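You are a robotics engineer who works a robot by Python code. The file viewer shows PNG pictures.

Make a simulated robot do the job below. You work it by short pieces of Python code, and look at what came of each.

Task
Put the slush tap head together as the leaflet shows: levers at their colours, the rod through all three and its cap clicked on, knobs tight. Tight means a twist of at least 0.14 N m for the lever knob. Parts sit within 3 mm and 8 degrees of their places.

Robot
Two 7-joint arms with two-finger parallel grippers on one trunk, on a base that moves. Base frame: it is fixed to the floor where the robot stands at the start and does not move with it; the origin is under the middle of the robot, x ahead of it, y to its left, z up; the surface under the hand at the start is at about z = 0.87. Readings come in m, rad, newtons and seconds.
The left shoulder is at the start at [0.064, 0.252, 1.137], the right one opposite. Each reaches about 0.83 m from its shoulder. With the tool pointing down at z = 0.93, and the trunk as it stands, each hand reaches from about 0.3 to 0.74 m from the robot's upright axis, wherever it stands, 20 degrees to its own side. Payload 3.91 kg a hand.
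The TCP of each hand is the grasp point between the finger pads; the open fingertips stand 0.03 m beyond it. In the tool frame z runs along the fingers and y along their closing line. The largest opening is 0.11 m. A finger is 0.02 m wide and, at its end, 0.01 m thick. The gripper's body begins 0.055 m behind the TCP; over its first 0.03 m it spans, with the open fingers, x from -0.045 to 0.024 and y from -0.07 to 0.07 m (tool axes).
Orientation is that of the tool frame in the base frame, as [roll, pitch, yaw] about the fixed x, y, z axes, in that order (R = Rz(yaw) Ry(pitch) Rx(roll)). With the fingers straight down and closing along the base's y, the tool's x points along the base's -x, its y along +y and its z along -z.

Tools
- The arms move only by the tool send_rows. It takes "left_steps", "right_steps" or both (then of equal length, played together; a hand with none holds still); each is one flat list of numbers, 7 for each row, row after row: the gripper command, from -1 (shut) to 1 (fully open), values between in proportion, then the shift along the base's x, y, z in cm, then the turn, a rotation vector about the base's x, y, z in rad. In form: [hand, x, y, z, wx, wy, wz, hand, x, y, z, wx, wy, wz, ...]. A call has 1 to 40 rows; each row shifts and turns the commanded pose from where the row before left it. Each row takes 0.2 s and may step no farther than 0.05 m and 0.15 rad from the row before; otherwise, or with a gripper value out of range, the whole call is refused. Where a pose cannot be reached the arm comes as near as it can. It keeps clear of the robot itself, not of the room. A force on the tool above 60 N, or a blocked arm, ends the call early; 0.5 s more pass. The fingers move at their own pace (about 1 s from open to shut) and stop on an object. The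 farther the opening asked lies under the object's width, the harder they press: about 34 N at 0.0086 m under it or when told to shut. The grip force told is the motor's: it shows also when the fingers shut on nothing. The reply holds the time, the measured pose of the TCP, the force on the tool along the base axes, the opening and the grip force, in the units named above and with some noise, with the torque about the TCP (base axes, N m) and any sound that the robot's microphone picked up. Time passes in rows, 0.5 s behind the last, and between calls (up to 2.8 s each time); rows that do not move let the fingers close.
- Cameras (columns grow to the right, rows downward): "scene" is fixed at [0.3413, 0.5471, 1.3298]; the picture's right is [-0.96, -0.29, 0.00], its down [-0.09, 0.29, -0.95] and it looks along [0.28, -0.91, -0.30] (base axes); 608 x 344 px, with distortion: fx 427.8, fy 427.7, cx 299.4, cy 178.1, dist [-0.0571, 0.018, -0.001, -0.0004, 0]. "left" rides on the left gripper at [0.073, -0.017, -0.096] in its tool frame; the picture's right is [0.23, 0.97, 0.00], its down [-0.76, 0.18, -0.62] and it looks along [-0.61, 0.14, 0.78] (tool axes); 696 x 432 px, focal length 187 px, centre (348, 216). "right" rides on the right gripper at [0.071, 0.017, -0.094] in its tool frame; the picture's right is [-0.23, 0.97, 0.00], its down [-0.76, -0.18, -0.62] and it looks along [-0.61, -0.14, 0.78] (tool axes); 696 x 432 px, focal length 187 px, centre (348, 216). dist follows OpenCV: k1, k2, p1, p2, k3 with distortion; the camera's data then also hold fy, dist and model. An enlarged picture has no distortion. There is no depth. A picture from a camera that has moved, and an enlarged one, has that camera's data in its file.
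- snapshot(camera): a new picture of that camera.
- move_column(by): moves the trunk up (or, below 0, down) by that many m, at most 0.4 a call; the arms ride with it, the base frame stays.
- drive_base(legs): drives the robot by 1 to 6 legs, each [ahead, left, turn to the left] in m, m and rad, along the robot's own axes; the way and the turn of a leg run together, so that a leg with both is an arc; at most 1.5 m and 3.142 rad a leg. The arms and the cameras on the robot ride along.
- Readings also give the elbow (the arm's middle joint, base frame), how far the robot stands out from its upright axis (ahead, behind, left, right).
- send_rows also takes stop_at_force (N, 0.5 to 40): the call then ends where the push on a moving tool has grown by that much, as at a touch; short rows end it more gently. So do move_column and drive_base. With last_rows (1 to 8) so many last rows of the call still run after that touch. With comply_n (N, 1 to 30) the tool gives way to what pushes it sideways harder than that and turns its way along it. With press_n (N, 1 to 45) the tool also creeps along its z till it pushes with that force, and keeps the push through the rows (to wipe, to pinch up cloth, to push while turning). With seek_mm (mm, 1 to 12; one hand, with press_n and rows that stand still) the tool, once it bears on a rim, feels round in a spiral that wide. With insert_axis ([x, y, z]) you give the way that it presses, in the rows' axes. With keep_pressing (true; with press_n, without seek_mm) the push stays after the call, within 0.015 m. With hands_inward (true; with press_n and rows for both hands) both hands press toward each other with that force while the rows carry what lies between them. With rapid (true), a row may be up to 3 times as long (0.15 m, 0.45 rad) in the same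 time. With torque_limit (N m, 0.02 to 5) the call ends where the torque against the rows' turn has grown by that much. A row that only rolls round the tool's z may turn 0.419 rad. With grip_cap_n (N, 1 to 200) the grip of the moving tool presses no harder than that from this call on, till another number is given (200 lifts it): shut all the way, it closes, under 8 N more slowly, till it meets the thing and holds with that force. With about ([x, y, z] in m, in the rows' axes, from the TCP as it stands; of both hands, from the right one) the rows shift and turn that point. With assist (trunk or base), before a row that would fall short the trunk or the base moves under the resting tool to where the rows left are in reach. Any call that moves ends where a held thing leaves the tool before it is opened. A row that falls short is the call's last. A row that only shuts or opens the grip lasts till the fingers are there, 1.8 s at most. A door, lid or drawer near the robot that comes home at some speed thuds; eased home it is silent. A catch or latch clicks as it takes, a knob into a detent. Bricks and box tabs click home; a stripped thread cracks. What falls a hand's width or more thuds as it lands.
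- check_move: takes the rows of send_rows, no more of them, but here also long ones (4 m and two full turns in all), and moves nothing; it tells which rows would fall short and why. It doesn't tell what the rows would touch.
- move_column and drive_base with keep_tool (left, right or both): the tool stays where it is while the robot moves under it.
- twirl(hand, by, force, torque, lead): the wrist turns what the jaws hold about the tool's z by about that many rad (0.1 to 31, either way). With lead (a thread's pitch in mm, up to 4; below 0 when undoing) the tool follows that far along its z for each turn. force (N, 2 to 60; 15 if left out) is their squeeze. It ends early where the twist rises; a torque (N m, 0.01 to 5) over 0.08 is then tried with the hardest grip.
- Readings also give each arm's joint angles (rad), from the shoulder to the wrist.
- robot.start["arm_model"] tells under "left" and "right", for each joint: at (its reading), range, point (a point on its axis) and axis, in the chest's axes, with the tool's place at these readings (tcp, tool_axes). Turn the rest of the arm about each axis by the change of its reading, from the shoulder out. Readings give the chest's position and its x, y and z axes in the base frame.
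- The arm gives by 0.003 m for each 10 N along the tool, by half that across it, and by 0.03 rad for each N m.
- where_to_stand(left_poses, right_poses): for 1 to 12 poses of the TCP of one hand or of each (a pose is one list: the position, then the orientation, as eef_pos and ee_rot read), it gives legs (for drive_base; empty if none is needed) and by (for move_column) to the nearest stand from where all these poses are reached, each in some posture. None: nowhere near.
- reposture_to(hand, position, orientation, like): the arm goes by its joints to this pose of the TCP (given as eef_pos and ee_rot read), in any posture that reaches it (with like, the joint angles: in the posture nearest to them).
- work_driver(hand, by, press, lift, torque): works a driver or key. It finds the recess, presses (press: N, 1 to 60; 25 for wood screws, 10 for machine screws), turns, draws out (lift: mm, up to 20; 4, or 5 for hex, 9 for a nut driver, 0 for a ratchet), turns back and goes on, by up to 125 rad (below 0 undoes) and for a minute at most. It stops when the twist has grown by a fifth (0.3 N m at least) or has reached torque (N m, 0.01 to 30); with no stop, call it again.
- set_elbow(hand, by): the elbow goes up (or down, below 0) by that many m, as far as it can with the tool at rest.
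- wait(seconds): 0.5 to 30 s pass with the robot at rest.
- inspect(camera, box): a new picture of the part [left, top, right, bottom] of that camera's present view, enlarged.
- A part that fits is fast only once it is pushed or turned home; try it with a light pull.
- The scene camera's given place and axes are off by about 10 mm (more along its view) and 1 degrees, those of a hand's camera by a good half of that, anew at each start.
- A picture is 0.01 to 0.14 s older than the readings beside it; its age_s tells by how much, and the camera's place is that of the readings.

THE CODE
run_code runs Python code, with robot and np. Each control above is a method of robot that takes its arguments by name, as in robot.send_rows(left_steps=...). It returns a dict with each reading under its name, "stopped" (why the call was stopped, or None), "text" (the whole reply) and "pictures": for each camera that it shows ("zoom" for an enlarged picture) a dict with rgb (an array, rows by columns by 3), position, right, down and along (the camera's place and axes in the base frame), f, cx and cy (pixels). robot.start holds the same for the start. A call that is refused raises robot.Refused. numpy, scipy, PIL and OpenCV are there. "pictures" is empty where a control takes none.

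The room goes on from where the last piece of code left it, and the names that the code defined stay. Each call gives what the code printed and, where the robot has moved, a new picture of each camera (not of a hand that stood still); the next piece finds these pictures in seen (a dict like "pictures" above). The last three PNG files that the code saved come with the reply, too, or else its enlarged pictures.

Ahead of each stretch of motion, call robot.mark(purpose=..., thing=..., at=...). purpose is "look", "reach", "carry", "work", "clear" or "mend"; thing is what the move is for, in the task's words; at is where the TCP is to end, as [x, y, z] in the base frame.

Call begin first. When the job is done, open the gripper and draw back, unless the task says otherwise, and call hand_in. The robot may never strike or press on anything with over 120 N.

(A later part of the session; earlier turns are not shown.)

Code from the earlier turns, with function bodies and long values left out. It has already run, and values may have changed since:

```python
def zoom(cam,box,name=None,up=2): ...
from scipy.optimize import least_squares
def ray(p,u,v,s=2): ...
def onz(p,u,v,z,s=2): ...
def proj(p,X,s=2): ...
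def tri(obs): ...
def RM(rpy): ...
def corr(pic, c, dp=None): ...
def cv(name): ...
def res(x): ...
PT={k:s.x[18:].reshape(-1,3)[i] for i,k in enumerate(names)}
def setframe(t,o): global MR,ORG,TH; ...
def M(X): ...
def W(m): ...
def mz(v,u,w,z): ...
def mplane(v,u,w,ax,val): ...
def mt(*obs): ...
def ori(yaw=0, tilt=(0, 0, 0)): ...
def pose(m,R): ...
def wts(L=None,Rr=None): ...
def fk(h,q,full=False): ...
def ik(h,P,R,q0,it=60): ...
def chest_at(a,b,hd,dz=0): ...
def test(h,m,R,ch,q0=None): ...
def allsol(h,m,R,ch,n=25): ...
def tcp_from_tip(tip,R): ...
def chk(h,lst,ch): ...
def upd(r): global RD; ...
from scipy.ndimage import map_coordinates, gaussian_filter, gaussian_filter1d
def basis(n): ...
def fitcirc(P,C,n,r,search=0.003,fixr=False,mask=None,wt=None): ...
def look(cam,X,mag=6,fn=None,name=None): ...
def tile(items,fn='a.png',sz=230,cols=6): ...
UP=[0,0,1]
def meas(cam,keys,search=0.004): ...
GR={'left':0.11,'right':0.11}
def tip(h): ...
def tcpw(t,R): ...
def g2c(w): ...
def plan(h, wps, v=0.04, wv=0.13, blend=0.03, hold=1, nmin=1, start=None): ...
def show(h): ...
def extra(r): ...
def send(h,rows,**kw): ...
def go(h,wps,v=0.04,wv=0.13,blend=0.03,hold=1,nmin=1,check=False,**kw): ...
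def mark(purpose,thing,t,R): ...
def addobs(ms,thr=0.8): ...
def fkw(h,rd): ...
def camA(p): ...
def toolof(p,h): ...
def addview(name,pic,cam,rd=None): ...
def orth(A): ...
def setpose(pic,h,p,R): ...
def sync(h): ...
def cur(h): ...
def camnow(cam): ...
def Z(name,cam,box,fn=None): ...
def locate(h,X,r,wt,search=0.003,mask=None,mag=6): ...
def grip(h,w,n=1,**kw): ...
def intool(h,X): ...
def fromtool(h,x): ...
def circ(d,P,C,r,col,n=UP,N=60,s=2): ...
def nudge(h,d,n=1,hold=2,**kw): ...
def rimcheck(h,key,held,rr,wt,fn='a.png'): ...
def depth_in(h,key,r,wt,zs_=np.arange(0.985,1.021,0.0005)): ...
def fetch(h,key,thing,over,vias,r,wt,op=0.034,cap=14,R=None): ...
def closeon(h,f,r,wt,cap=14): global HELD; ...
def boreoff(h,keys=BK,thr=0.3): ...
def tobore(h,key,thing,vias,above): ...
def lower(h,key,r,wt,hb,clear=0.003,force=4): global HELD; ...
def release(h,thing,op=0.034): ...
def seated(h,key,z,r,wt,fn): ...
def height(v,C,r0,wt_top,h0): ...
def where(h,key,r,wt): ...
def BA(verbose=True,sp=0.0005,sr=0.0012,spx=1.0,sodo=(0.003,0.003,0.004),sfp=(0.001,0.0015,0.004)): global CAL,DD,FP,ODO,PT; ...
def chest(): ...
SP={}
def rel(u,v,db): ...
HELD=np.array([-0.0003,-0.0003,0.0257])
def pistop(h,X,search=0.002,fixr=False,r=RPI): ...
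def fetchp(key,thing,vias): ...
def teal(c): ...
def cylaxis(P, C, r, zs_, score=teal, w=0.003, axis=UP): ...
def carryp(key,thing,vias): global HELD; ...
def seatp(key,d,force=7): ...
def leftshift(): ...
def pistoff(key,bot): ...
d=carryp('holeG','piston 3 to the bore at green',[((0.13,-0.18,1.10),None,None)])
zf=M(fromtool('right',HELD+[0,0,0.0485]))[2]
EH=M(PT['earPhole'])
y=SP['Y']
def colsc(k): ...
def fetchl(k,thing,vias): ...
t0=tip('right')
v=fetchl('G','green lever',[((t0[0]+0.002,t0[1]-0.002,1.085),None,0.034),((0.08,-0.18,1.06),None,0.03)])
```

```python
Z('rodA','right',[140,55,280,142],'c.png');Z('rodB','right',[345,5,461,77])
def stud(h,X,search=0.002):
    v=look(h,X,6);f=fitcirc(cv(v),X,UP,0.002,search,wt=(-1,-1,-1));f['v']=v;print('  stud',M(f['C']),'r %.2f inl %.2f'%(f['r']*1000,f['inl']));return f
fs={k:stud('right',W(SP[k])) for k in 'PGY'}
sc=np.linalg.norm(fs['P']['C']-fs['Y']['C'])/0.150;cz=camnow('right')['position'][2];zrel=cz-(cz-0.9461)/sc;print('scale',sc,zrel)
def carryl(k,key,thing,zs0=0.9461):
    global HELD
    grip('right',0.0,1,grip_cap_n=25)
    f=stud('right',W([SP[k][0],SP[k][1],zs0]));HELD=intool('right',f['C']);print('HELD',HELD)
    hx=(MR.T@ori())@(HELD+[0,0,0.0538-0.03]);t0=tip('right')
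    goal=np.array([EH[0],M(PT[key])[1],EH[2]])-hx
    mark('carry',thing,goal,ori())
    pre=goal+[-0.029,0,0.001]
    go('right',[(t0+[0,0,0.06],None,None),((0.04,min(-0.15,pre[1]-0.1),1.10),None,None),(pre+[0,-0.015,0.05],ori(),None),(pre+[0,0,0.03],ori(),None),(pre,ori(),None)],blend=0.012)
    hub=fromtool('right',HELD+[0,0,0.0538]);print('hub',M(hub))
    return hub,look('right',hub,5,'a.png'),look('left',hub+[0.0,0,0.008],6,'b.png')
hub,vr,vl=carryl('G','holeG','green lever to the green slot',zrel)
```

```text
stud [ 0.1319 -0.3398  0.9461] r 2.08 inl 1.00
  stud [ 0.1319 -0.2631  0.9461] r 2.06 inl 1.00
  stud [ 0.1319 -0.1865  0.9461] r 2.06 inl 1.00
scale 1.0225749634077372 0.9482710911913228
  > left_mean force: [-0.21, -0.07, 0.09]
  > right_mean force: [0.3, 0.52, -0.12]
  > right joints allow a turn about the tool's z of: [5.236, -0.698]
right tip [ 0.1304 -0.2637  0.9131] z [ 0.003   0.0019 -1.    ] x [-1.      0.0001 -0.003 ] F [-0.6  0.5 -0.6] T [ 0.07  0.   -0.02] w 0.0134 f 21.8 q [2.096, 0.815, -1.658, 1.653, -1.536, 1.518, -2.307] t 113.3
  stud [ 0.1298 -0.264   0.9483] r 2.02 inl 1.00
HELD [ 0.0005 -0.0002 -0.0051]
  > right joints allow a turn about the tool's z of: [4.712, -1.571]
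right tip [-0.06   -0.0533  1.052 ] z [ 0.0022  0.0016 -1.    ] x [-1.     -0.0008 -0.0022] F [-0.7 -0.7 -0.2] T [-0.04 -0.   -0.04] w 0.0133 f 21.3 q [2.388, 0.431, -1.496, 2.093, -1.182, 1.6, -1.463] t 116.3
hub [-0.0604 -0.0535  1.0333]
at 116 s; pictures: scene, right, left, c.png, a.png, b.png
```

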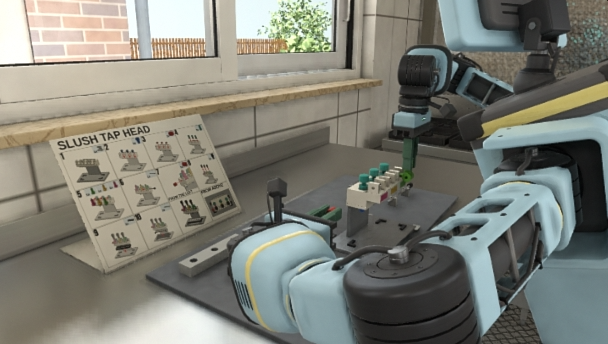

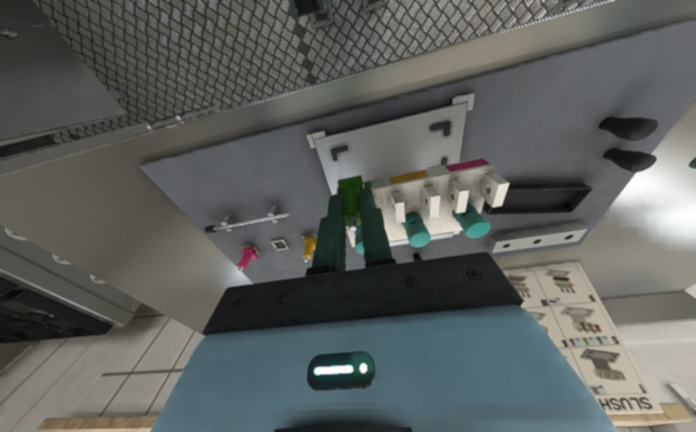

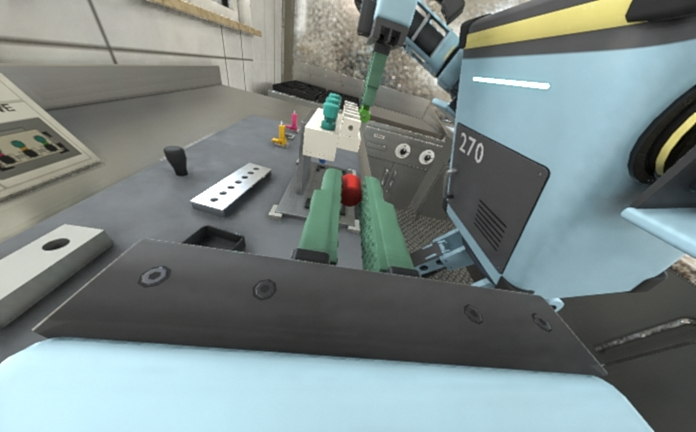

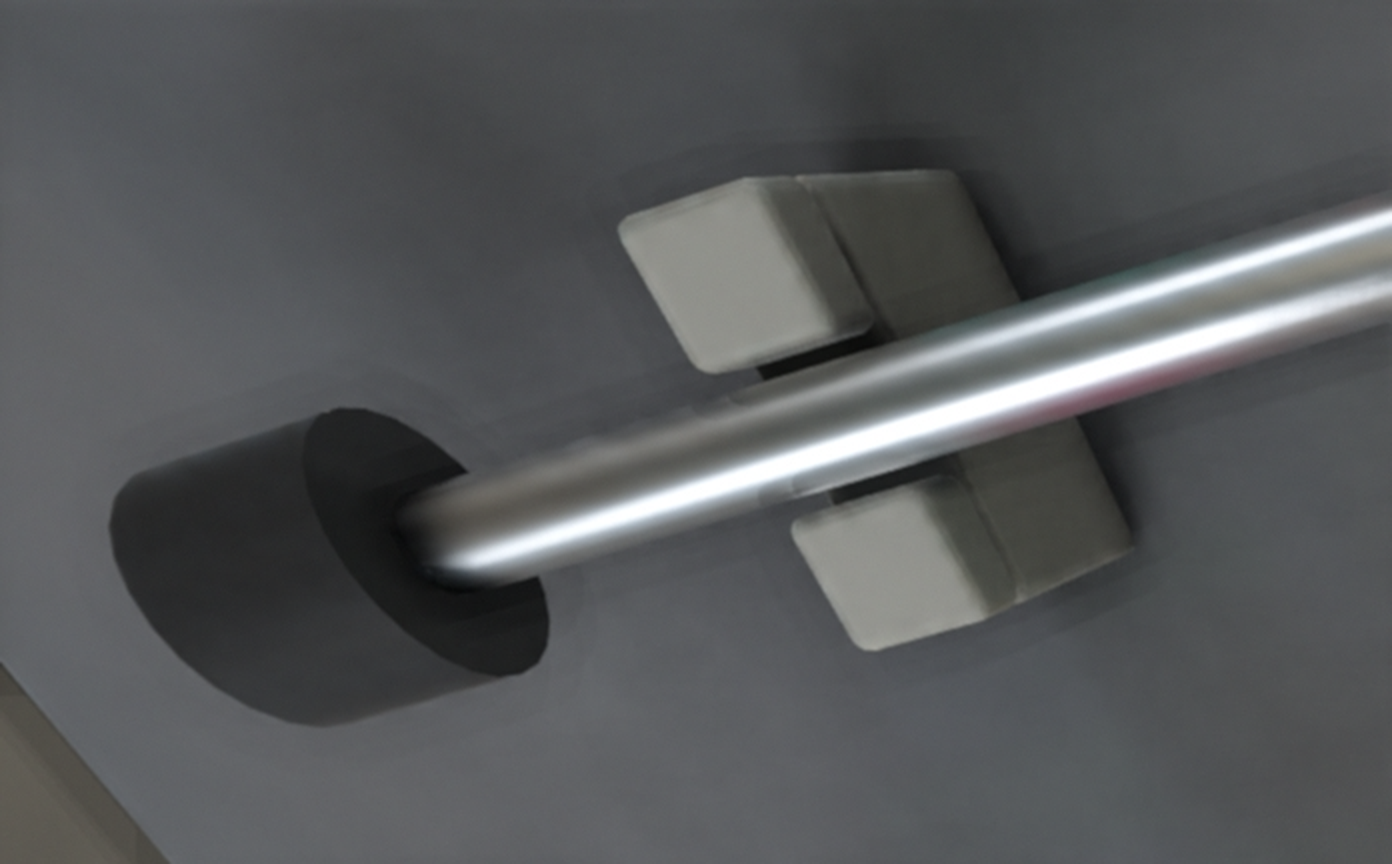

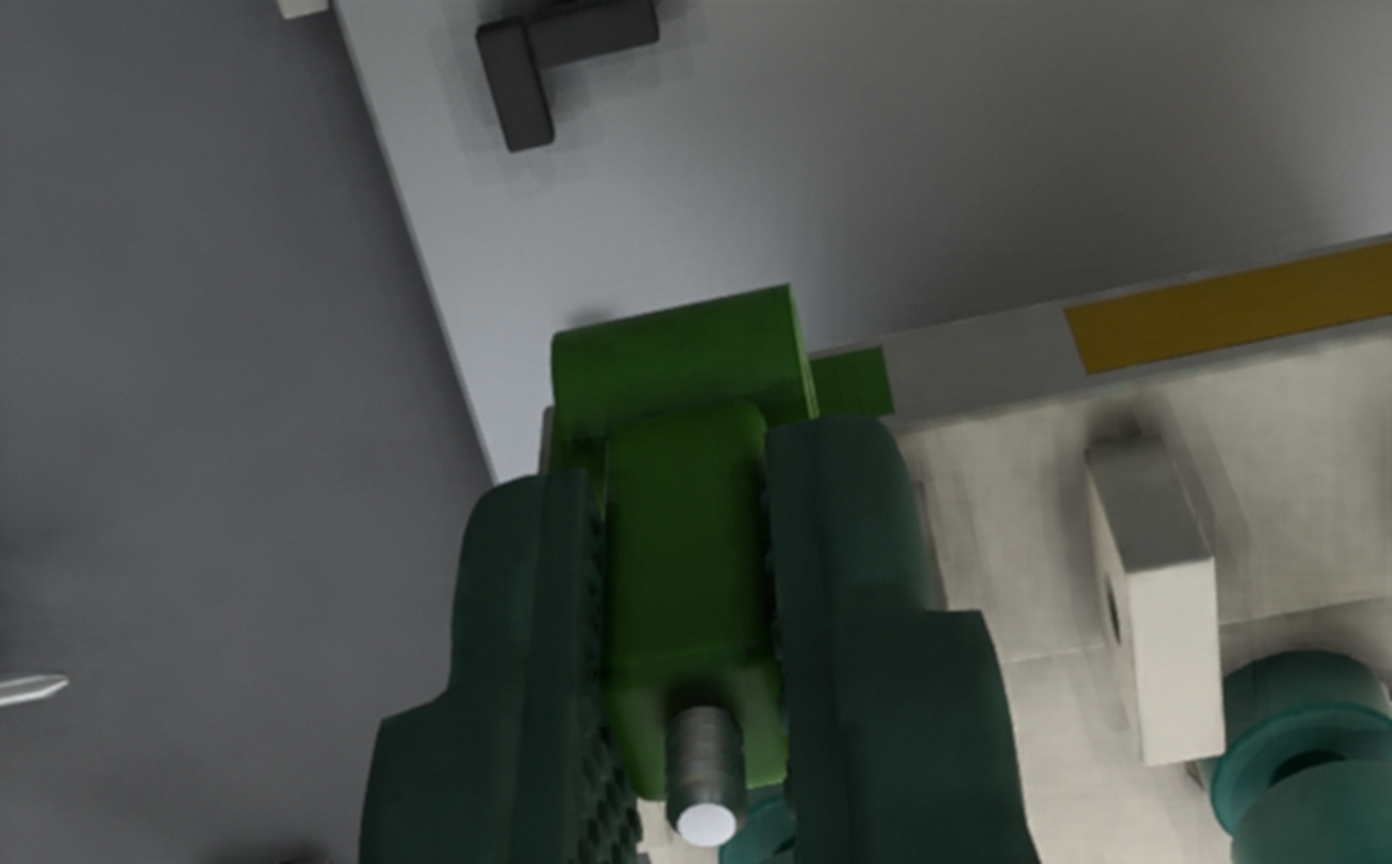

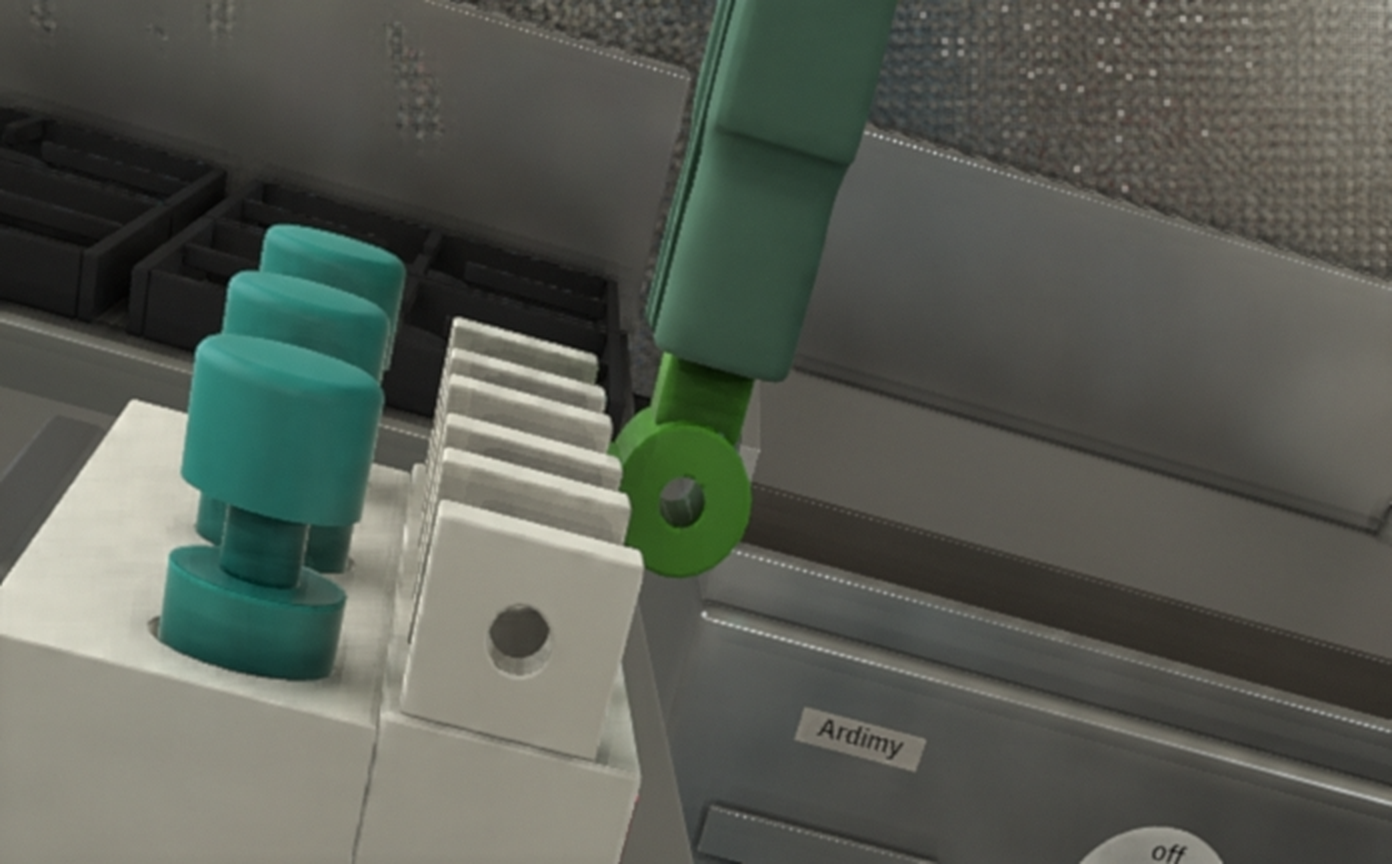

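```python
EF={'e1':-0.067,'e2':-0.043,'e2p':-0.036,'e3':-0.019,'e3p':-0.012,'e4':0.012,'e4p':0.019,'e5':0.036,'e5p':0.043,'e6':0.067,'e1o':-0.074}
def ehole(k): return W([EH[0],M(PT['holeY'])[1]+EF[k],EH[2]])
def earoff(h,keys,thr=0.5):
    ob=[]
    for k in keys:
        v=look(h,ehole(k))
        if v is None: continue
        P=cv(v);f=fitcirc(P,ehole(k),MR[:,1],0.0037,0.003,fixr=True,wt=(1,1,1))
        if f and f['inl']>thr: ob.append((k,P,f))
    def res(t): return np.concatenate([(proj(P,ehole(k)+t)-f['uv']) for k,P,f in ob]+[t/0.001])
    s=least_squares(res,np.zeros(3),x_scale=1e-3)
    print('  ears',[(k,round(float(f['inl']),2)) for k,P,f in ob],'shift mm',np.round(s.x@MR*1000,2),'res',np.round(s.fun,1));return s.x,ob
def hubside(vl,hub,k):
    P=cv(vl);wt={'G':(1,-1.5,1),'Y':(-1,-0.5,2),'P':(-1.5,1.5,0)}[k]
    f=fitcirc(P,hub+0.011*MR[:,1],MR[:,1],0.011,0.004,wt=wt,mask=lambda D:((D@MR[:,0])<0.5)&(D[:,2]<0.55))
    t,inl=leftshift();d=M(f['C']-t)-EH;print('  hub - ear hole (mm): a %.2f z %.2f'%(d[0]*1000,d[2]*1000),'r %.2f inl %.2f'%(f['r']*1000,f['inl']));return d,f
d,fh=hubside(vl,hub,'G')
t,ob=earoff('right',['e3','e4','e5','e6'])
zh=M(hub)[2]
print('hub edges',[np.round((mz(vr,u,w,zh)-M(PT['holeG']+t))*1000,1) for u,w in [(553,338),(790,285),(816,412)]])
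print('yellow label',[np.round((mplane(vr,u,w,0,-0.049+t@MR[:,0])-M(PT['holeY']+t))*1000,1) for u,w in [(1064,309),(1088,374),(882,347),(893,414)]])
print('ear3 top',[np.round((mz(vr,u,w,1.0455+t[2])-M(PT['holeY']+t))*1000,1) for u,w in [(1127,573),(1213,558),(1143,766),(1224,754)]])
tile([('hub',cv(vl),fh)]+[(k,P,f) for k,P,f in ob],'a.png',270,5)
```

```text
hub - ear hole (mm): a -28.16 z -1.61 r 10.91 inl 0.40
  ears [('e3', 0.9), ('e4', 0.96), ('e5', 0.73), ('e6', 0.72)] shift mm [-0.47 -0.32  0.06] res [ 0.3 -0.8 -1.5  0.6  1.7 -0.4 -0.5  0.6 -0.5 -0.2  0.1]
hub edges [array([-72.5, -10.2,  11.8]), array([-72.8,  11.3,  11.8]), array([-59.8,  11.4,  11.8])]
yellow label [array([-49.2, -17.1, -17.1]), array([-49.2, -17.1,  -3.1]), array([-49.2, -36.4, -17. ]), array([-49.2, -36.6,  -2.9])]
ear3 top [array([-44.3, -18.9,  24.1]), array([-44.3, -11.3,  24.1]), array([-21. , -19.1,  24.1]), array([-20.8, -11.3,  24.1])]
at 116 s; pictures: a.png
```

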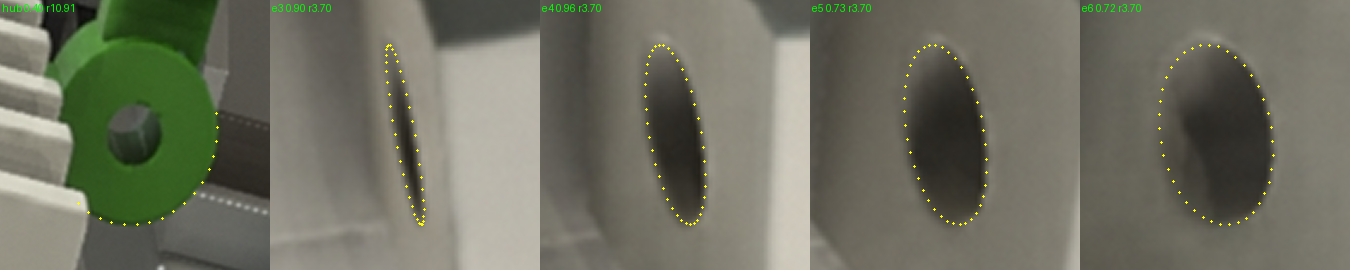

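```python
def edges(P,C,e,hw,score,w=0.002,offs=((0,0,0),)):
    img=gaussian_filter(P['rgb'].astype(float),(0.7,0.7,0));out=[]
    for o in offs:
        ed=[]
        for sg in(-1,1):
            ts=np.linspace(hw-w,hw+w,101);X=C+MR@np.array(o)+sg*ts[:,None]*e;uv=proj(P,X,1)-0.5
            c=np.stack([map_coordinates(img[...,k],[uv[:,1],uv[:,0]],order=1,mode='nearest') for k in range(3)],-1)
            g=-gaussian_filter1d(score(c),3,order=1,mode='nearest');wg=np.clip(g-0.5*g.max(),0,None)+1e-12;ed.append(sg*(wg@ts)/wg.sum())
        out.append(ed)
    return np.array(out)
def levstate(k,key,ears,side=True):
    hub=fromtool('right',HELD+[0,0,0.0538]);d=None
    if side:
        vl=look('left',hub+[0,0,0.008],6,'b.png');d,fh=hubside(vl,hub,k)
    t,ob=earoff('right',ears)
    vr=look('right',hub,5,'a.png');e=edges(cv(vr),hub,MR[:,1],0.011,colsc(k),offs=[(-0.0100,0,0.0046),(-0.0105,0,0.0033),(-0.0095,0,0.0055)])
    db=np.median(e.mean(1))+M(hub)[1]-M(PT[key]+t)[1];print('  edges',np.round(e*1000,2).tolist(),'b offset %.2f'%(db*1000),'pose a,z',np.round((M(hub-t)-EH)[[0,2]]*1000,2))
    return d,db
d,db=levstate('G','holeG',['e3','e4','e5'])
t0=tip('right')
r=go('right',[(t0+[0.0005,-db,0.0006-d[2]],None,None),(t0+[-0.0245-d[0],-db,0.0006-d[2]],None,None)],v=0.003,blend=0,stop_at_force=4)
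d,db=levstate('G','holeG',['e3','e4','e5'])
```

```text
hub - ear hole (mm): a -28.17 z -1.62 r 10.90 inl 0.40
  ears [('e3', 0.9), ('e4', 0.95), ('e5', 0.74)] shift mm [-0.28 -0.25 -0.17] res [ 0.8 -0.5 -1.7  0.7  0.9 -0.2 -0.3 -0.2 -0.2]
  edges [[-10.55, 10.86], [-10.59, 10.9], [-10.57, 10.85]] b offset 0.26 pose a,z [-28.19  -1.02]
  > right joints allow a turn about the tool's z of: [4.712, -1.571]
right tip [-0.0559 -0.0526  1.0552] z [ 0.0018 -0.0001 -1.    ] x [-1.     -0.0015 -0.0018] F [ 0.1  0.2 -0.3] T [-0.03  0.06  0.01] w 0.0133 f 21.7 q [2.389, 0.429, -1.492, 2.075, -1.18, 1.609, -1.477] t 117.6
  hub - ear hole (mm): a -23.63 z 1.43 r 11.09 inl 0.38
  ears [('e3', 0.93), ('e4', 0.87), ('e5', 0.85)] shift mm [-0.52  0.02 -0.07] res [ 0.8 -0.9 -1.8  1.   1.  -0.1 -0.5  0.2 -0.1]
  edges [[-11.75, 10.86], [-11.55, 10.87], [-11.87, 10.85]] b offset 0.04 pose a,z [-23.91   2.12]
at 118 s; pictures: scene, right, b.png, a.png
```

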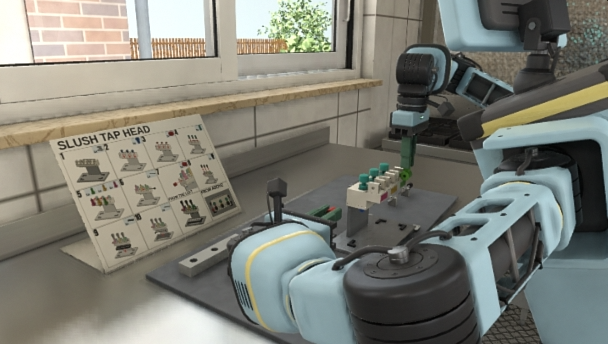

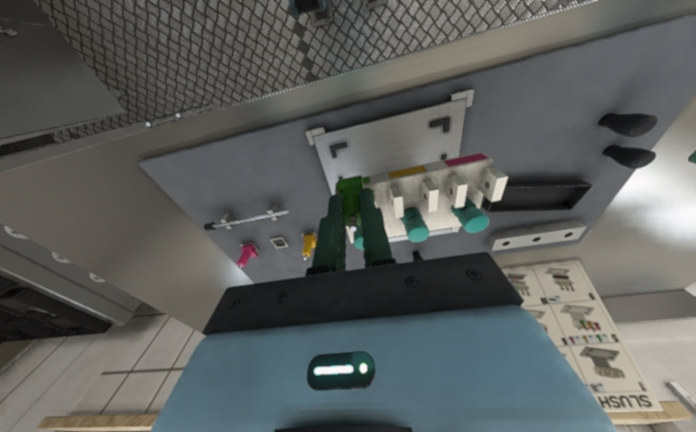

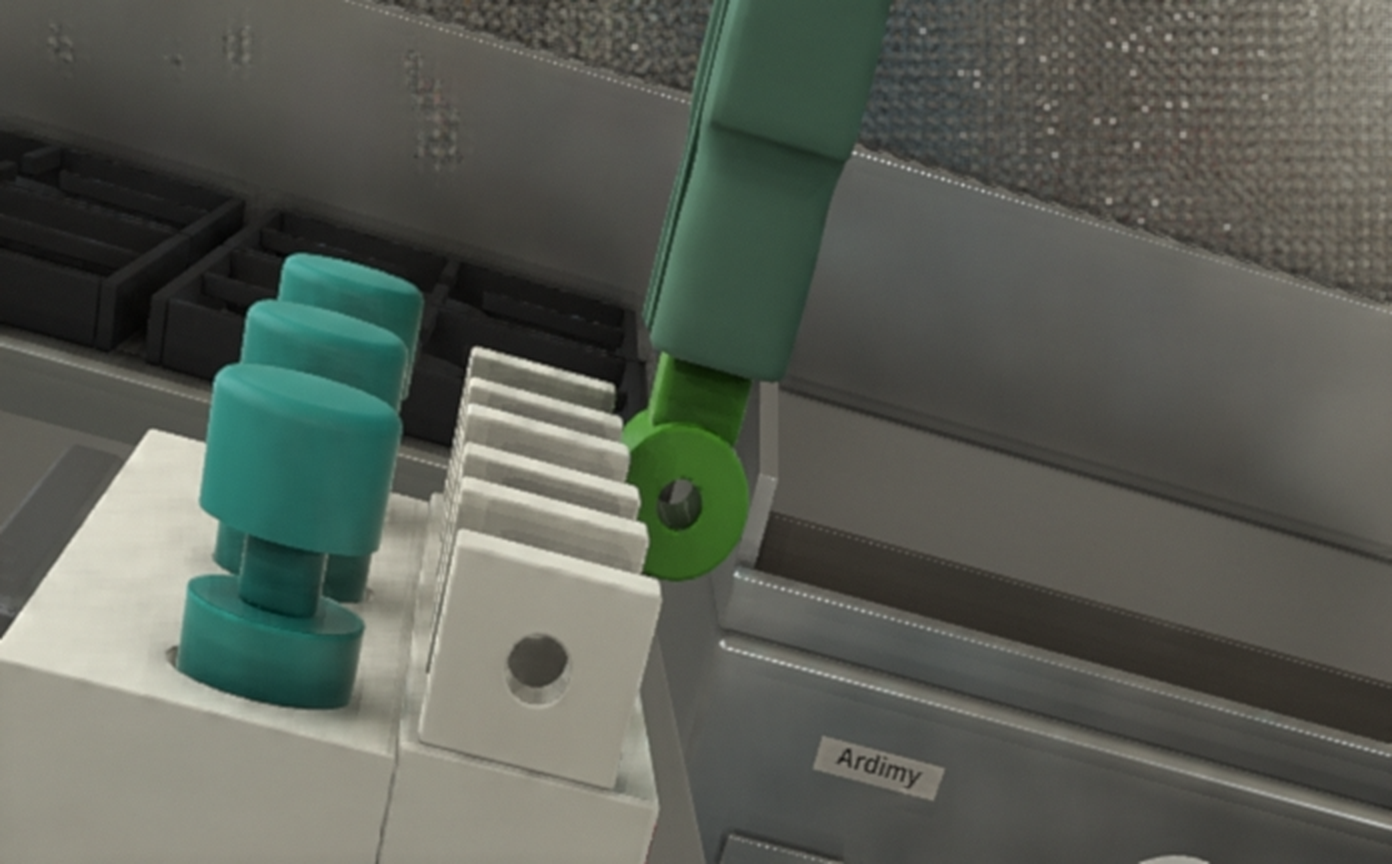

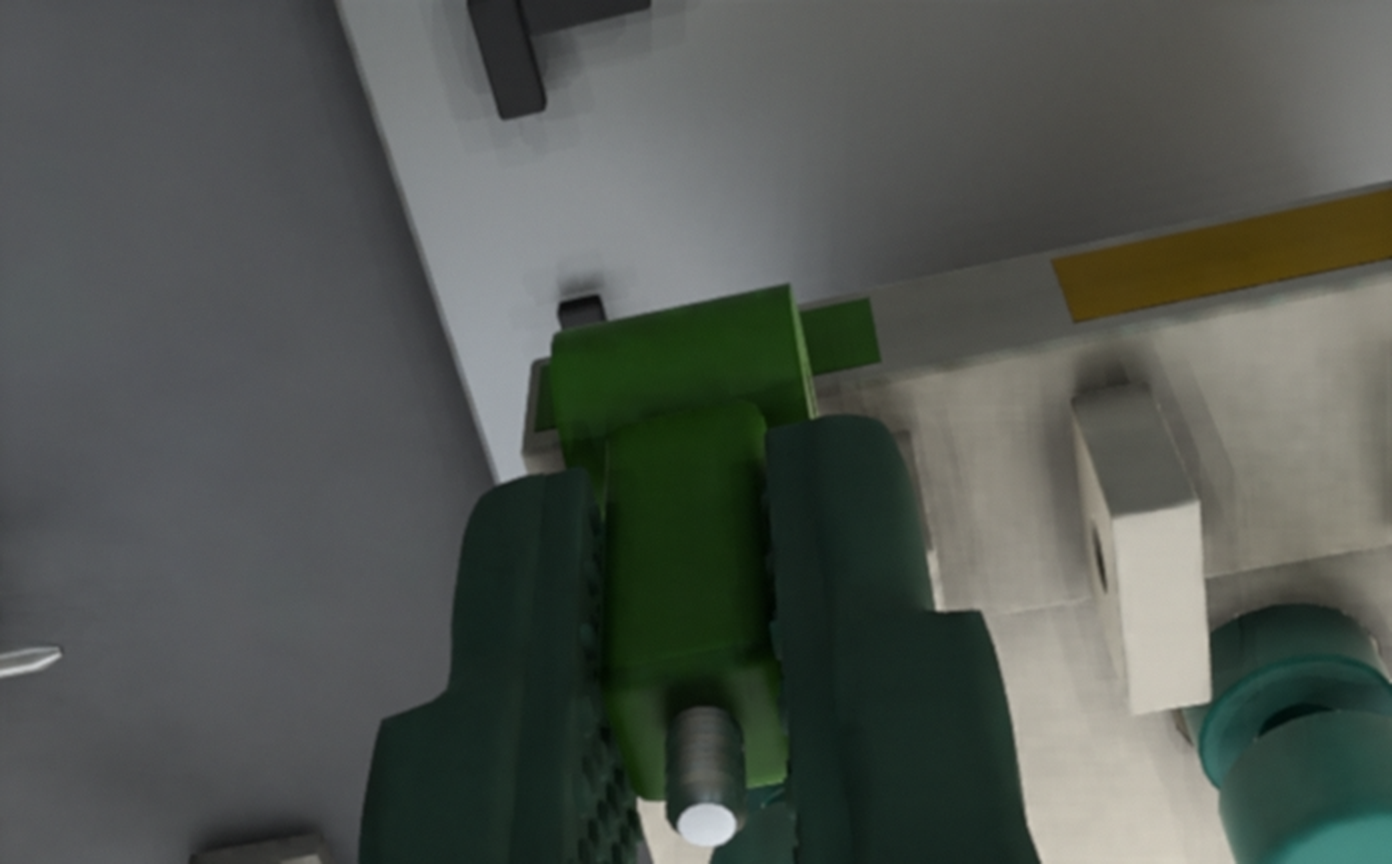

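```python
db=0.0006;t0=tip('right');dz=0.0005-d[2]
mark('work','green lever into its slot',t0+[-0.0006-d[0],-db,dz],ori())
r=go('right',[(t0+[0.0008,-db,dz*0.5],None,None),(t0+[0.006,-db,dz],None,None),(t0+[-0.0006-d[0],-db,dz],None,None)],v=0.004,blend=0,hold=2,stop_at_force=5)
hub=fromtool('right',HELD+[0,0,0.0538]);t,ob=earoff('right',['e3','e4','e5']);print('pose',np.round((M(hub-t)-EH)*1000,2))
vr=look('right',hub,5,'a.png');vl=look('left',hub+[0,0,0.008],6,'b.png')
```

```text
> right joints allow a turn about the tool's z of: [4.712, -1.571]
  > stopped in row 3 (right hand): the force on the tool changed by as much as was asked; the commanded pose now lies on the row's line, as far along as the tool got
right tip [-0.0545 -0.0543  1.0548] z [-0.0057  0.0002 -1.    ] x [-1.     -0.001   0.0057] F [-1.2 -0.5 -0.6] T [ 0.01  0.04 -0.02] w 0.0133 f 21.5 q [2.382, 0.433, -1.491, 2.07, -1.178, 1.613, -1.485] t 118.8
  ears [('e3', 0.68), ('e4', 1.0), ('e5', 0.79)] shift mm [-0.24 -0.4   0.37] res [ 0.9 -0.1 -1.6  0.3  0.7 -0.2 -0.3 -0.3  0.4]
pose [ -22.92 -129.94    1.24]
at 119 s; pictures: scene, left, a.png, b.png
```

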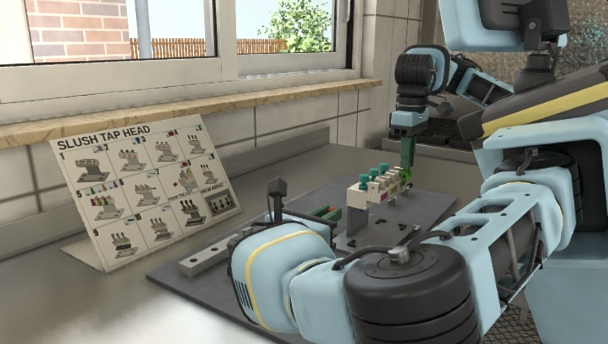

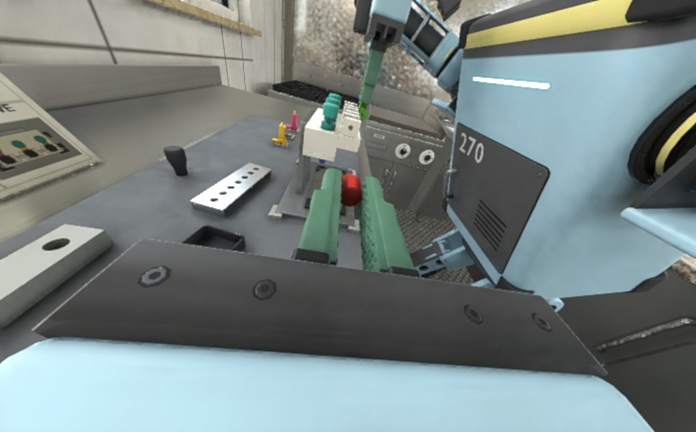

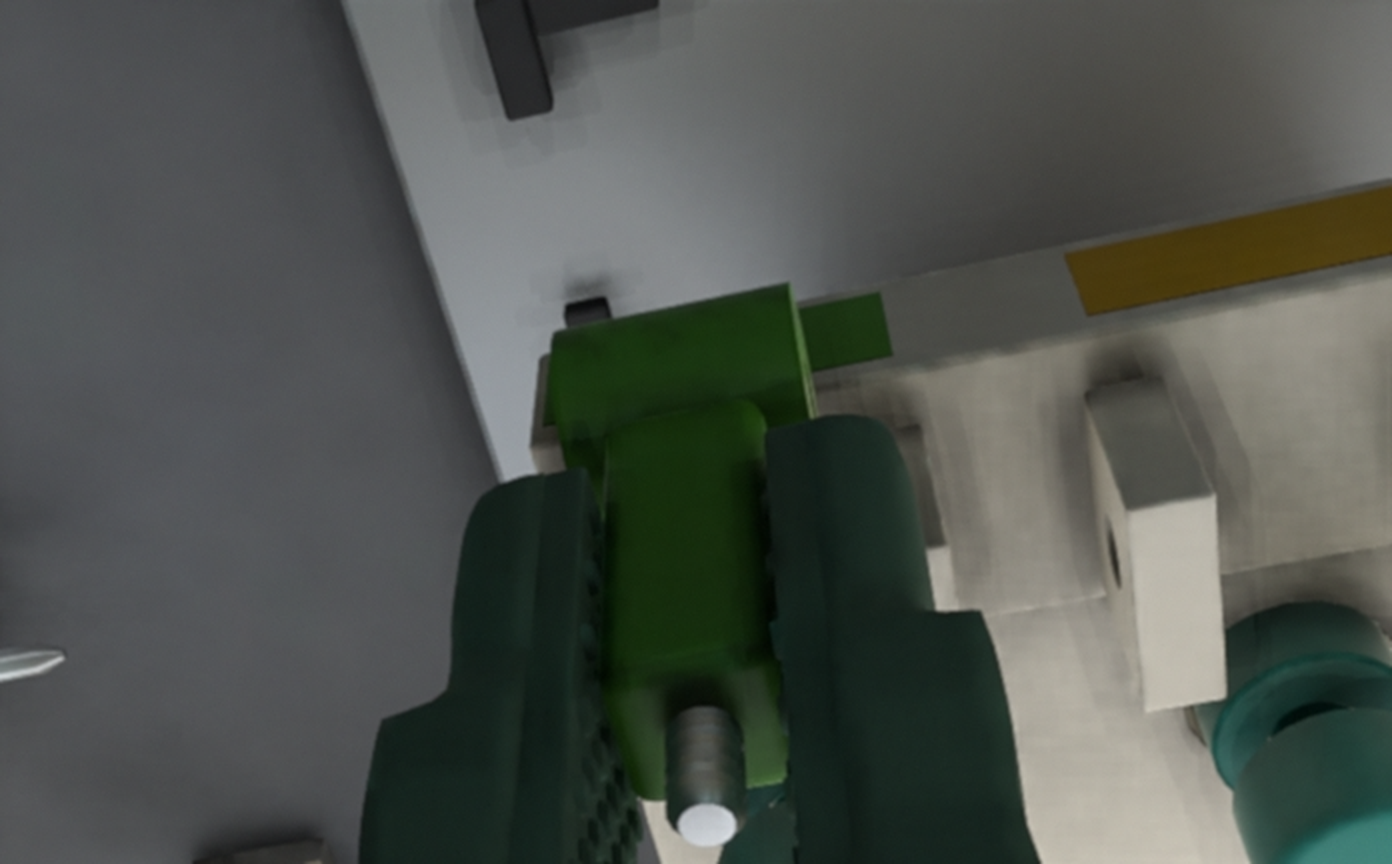

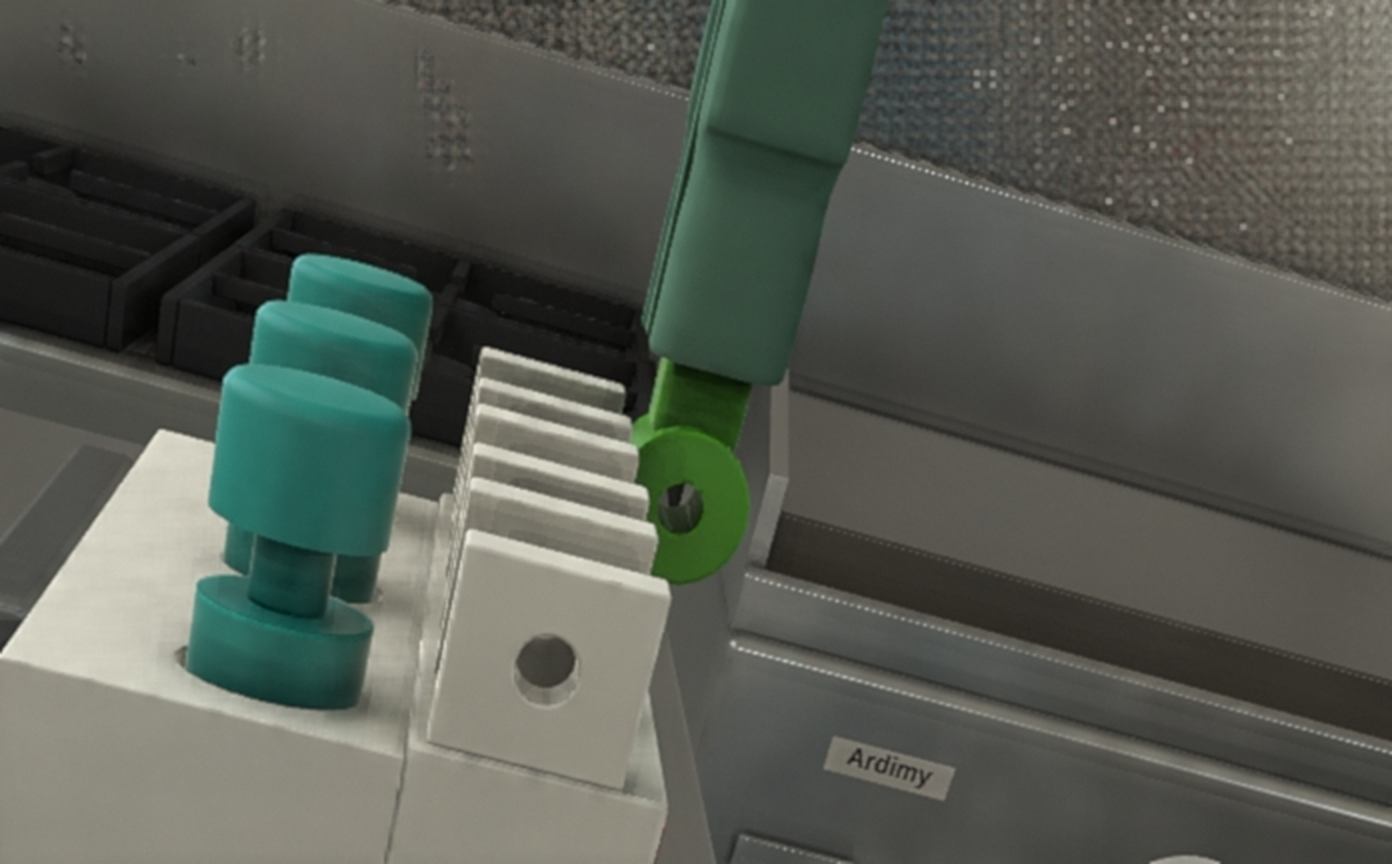

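```python
mark('mend','green lever into its slot',tip('right')+[0.022,0.0007,0],ori())
r=nudge('right',(-0.0002,0.0007,-0.0003),hold=1)
def lpose(key,ears,yoff=0.00015):
    hub=fromtool('right',HELD+[0,0,0.0538]);t,ob=earoff('right',ears);p=M(hub-t)-[EH[0],M(PT[key])[1]-yoff,EH[2]];print('  pose',np.round(p*1000,2));return p
p=lpose('holeG',['e3','e4','e5'])
```

```text
> right joints allow a turn about the tool's z of: [4.712, -1.571]
right tip [-0.0537 -0.0528  1.055 ] z [-0.0054 -0.0009 -1.    ] x [-1.     -0.0007  0.0054] F [-0.2  0.7  0.3] T [-0.02  0.03  0.01] w 0.0133 f 21.5 q [2.382, 0.428, -1.492, 2.066, -1.18, 1.613, -1.485] t 119.3
  ears [('e3', 0.75), ('e4', 0.93), ('e5', 0.83)] shift mm [ 0.36 -0.4   0.5 ] res [ 0.7 -1.2 -1.5  1.3  0.8 -0.1  0.2 -0.5  0.5]
  pose [-22.72   0.85   1.3 ]
at 119 s; pictures: scene, left, 435_zoom.png, 436_zoom.png, 437_zoom.png
```

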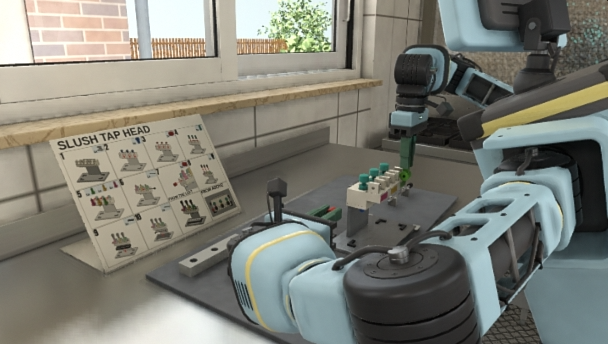

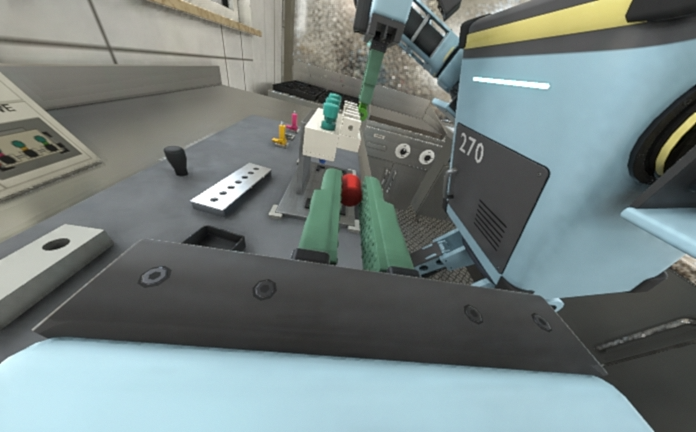

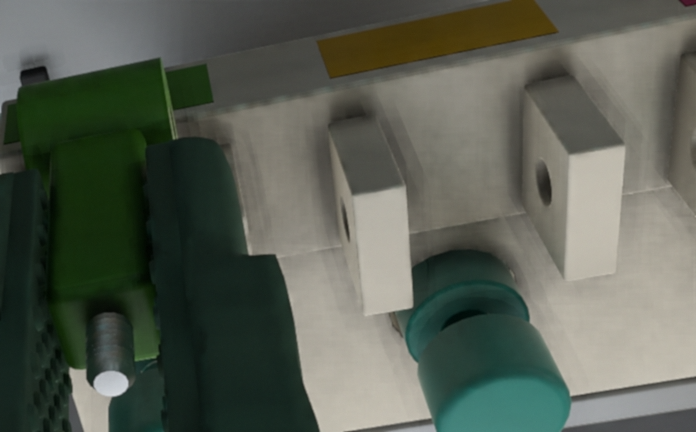

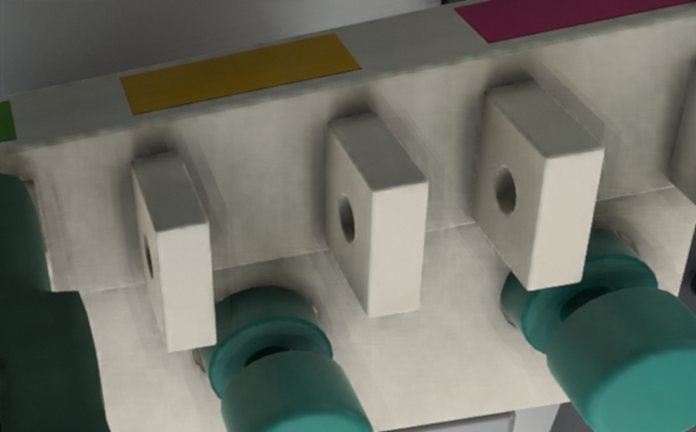

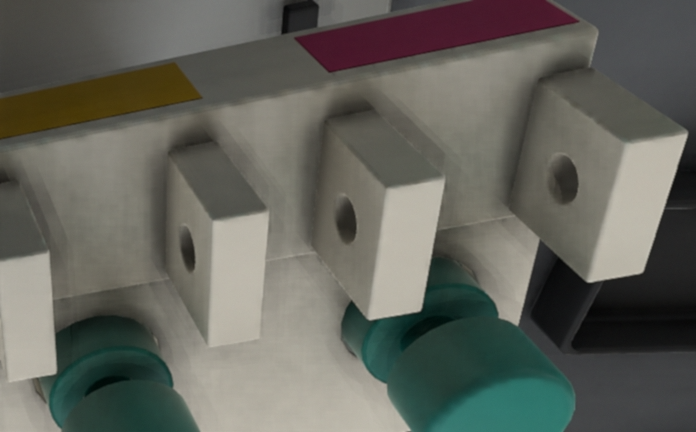

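```python
g=g2c(GR['right'])
def rowsm(h,steps): return [[g2c(GR[h]),*(MR@np.array(s_,float)*0.1),0,0,0] for s_ in steps]  # steps in mm, mat frame
r=send('right',rowsm('right',[(0.4,-0.1,-0.1),(0.4,-0.1,-0.1),(0.5,-0.1,0),(0.7,0,0),(1,0,0),(2,0,0),(0,0,0)]),stop_at_force=5)
p=lpose('holeG',['e3','e4','e5'])
```

```text
> right joints allow a turn about the tool's z of: [4.712, -1.571]
right tip [-0.0487 -0.053   1.0542] z [-0.0057  0.0005 -1.    ] x [-1.     -0.0012  0.0057] F [-0.5  0.4  0.9] T [-0.01  0.02  0.01] w 0.0133 f 21.1 q [2.377, 0.429, -1.494, 2.051, -1.185, 1.616, -1.499] t 120.8
  ears [('e3', 0.83), ('e4', 0.9), ('e5', 0.76)] shift mm [-0.08 -0.32  0.28] res [ 0.8 -0.3 -1.5  0.6  0.8 -0.3 -0.2 -0.3  0.3]
  pose [-17.23   0.58   0.78]
at 121 s; pictures: scene, right, 441_zoom.png, 442_zoom.png, 443_zoom.png
```

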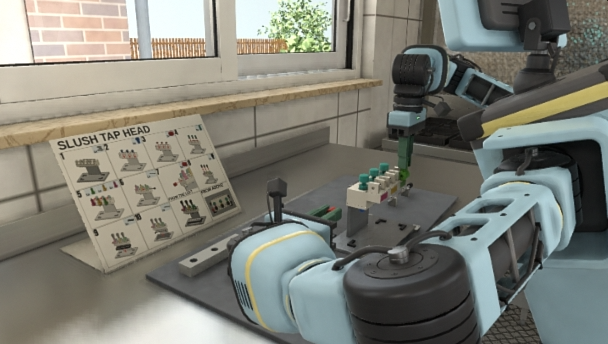

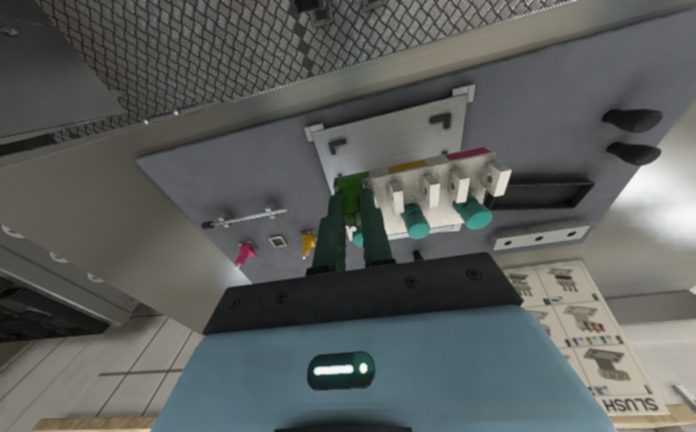

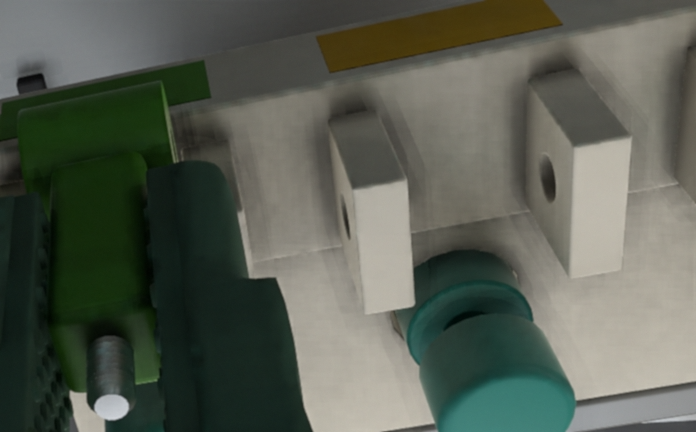

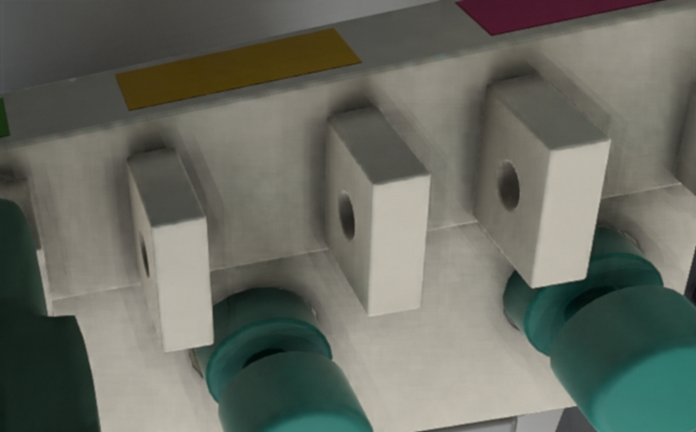

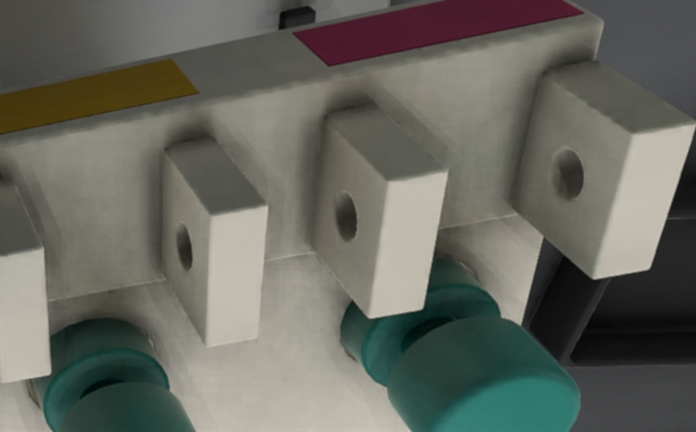

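```python
t0=tip('right');sh=np.array([-0.0007-p[0],-0.0002,0.0003])
mark('work','green lever into its slot',t0+sh,ori())
r=go('right',[(t0+sh*[0.2,1,1],None,None),(t0+sh,None,None)],v=0.004,blend=0,hold=2,stop_at_force=5)
p=lpose('holeG',['e3','e4','e5']);hub=fromtool('right',HELD+[0,0,0.0538])
vr=look('right',hub,5,'a.png');vl=look('left',hub+[0,0,0.008],6,'b.png')
```

```text
> left_mean force: [0.36, 0.46, 0.42]
  > right_mean force: [0.41, 0.21, -0.49]
  > right joints allow a turn about the tool's z of: [4.887, -1.571]
right tip [-0.033  -0.0535  1.0548] z [-0.0044  0.0012 -1.    ] x [-1.     -0.0024  0.0044] F [-0.9  0.6  0.8] T [0.01 0.04 0.02] w 0.0133 f 20.9 q [2.365, 0.429, -1.497, 2.004, -1.201, 1.63, -1.545] t 122.6
  ears [('e3', 0.9), ('e4', 0.98), ('e5', 0.73)] shift mm [ 0.05 -0.3   0.61] res [ 0.9 -0.9 -1.8  0.8  0.9  0.1 -0.  -0.3  0.6]
  pose [-1.67  0.06  1.  ]
at 123 s; pictures: scene, right, a.png, b.png
```

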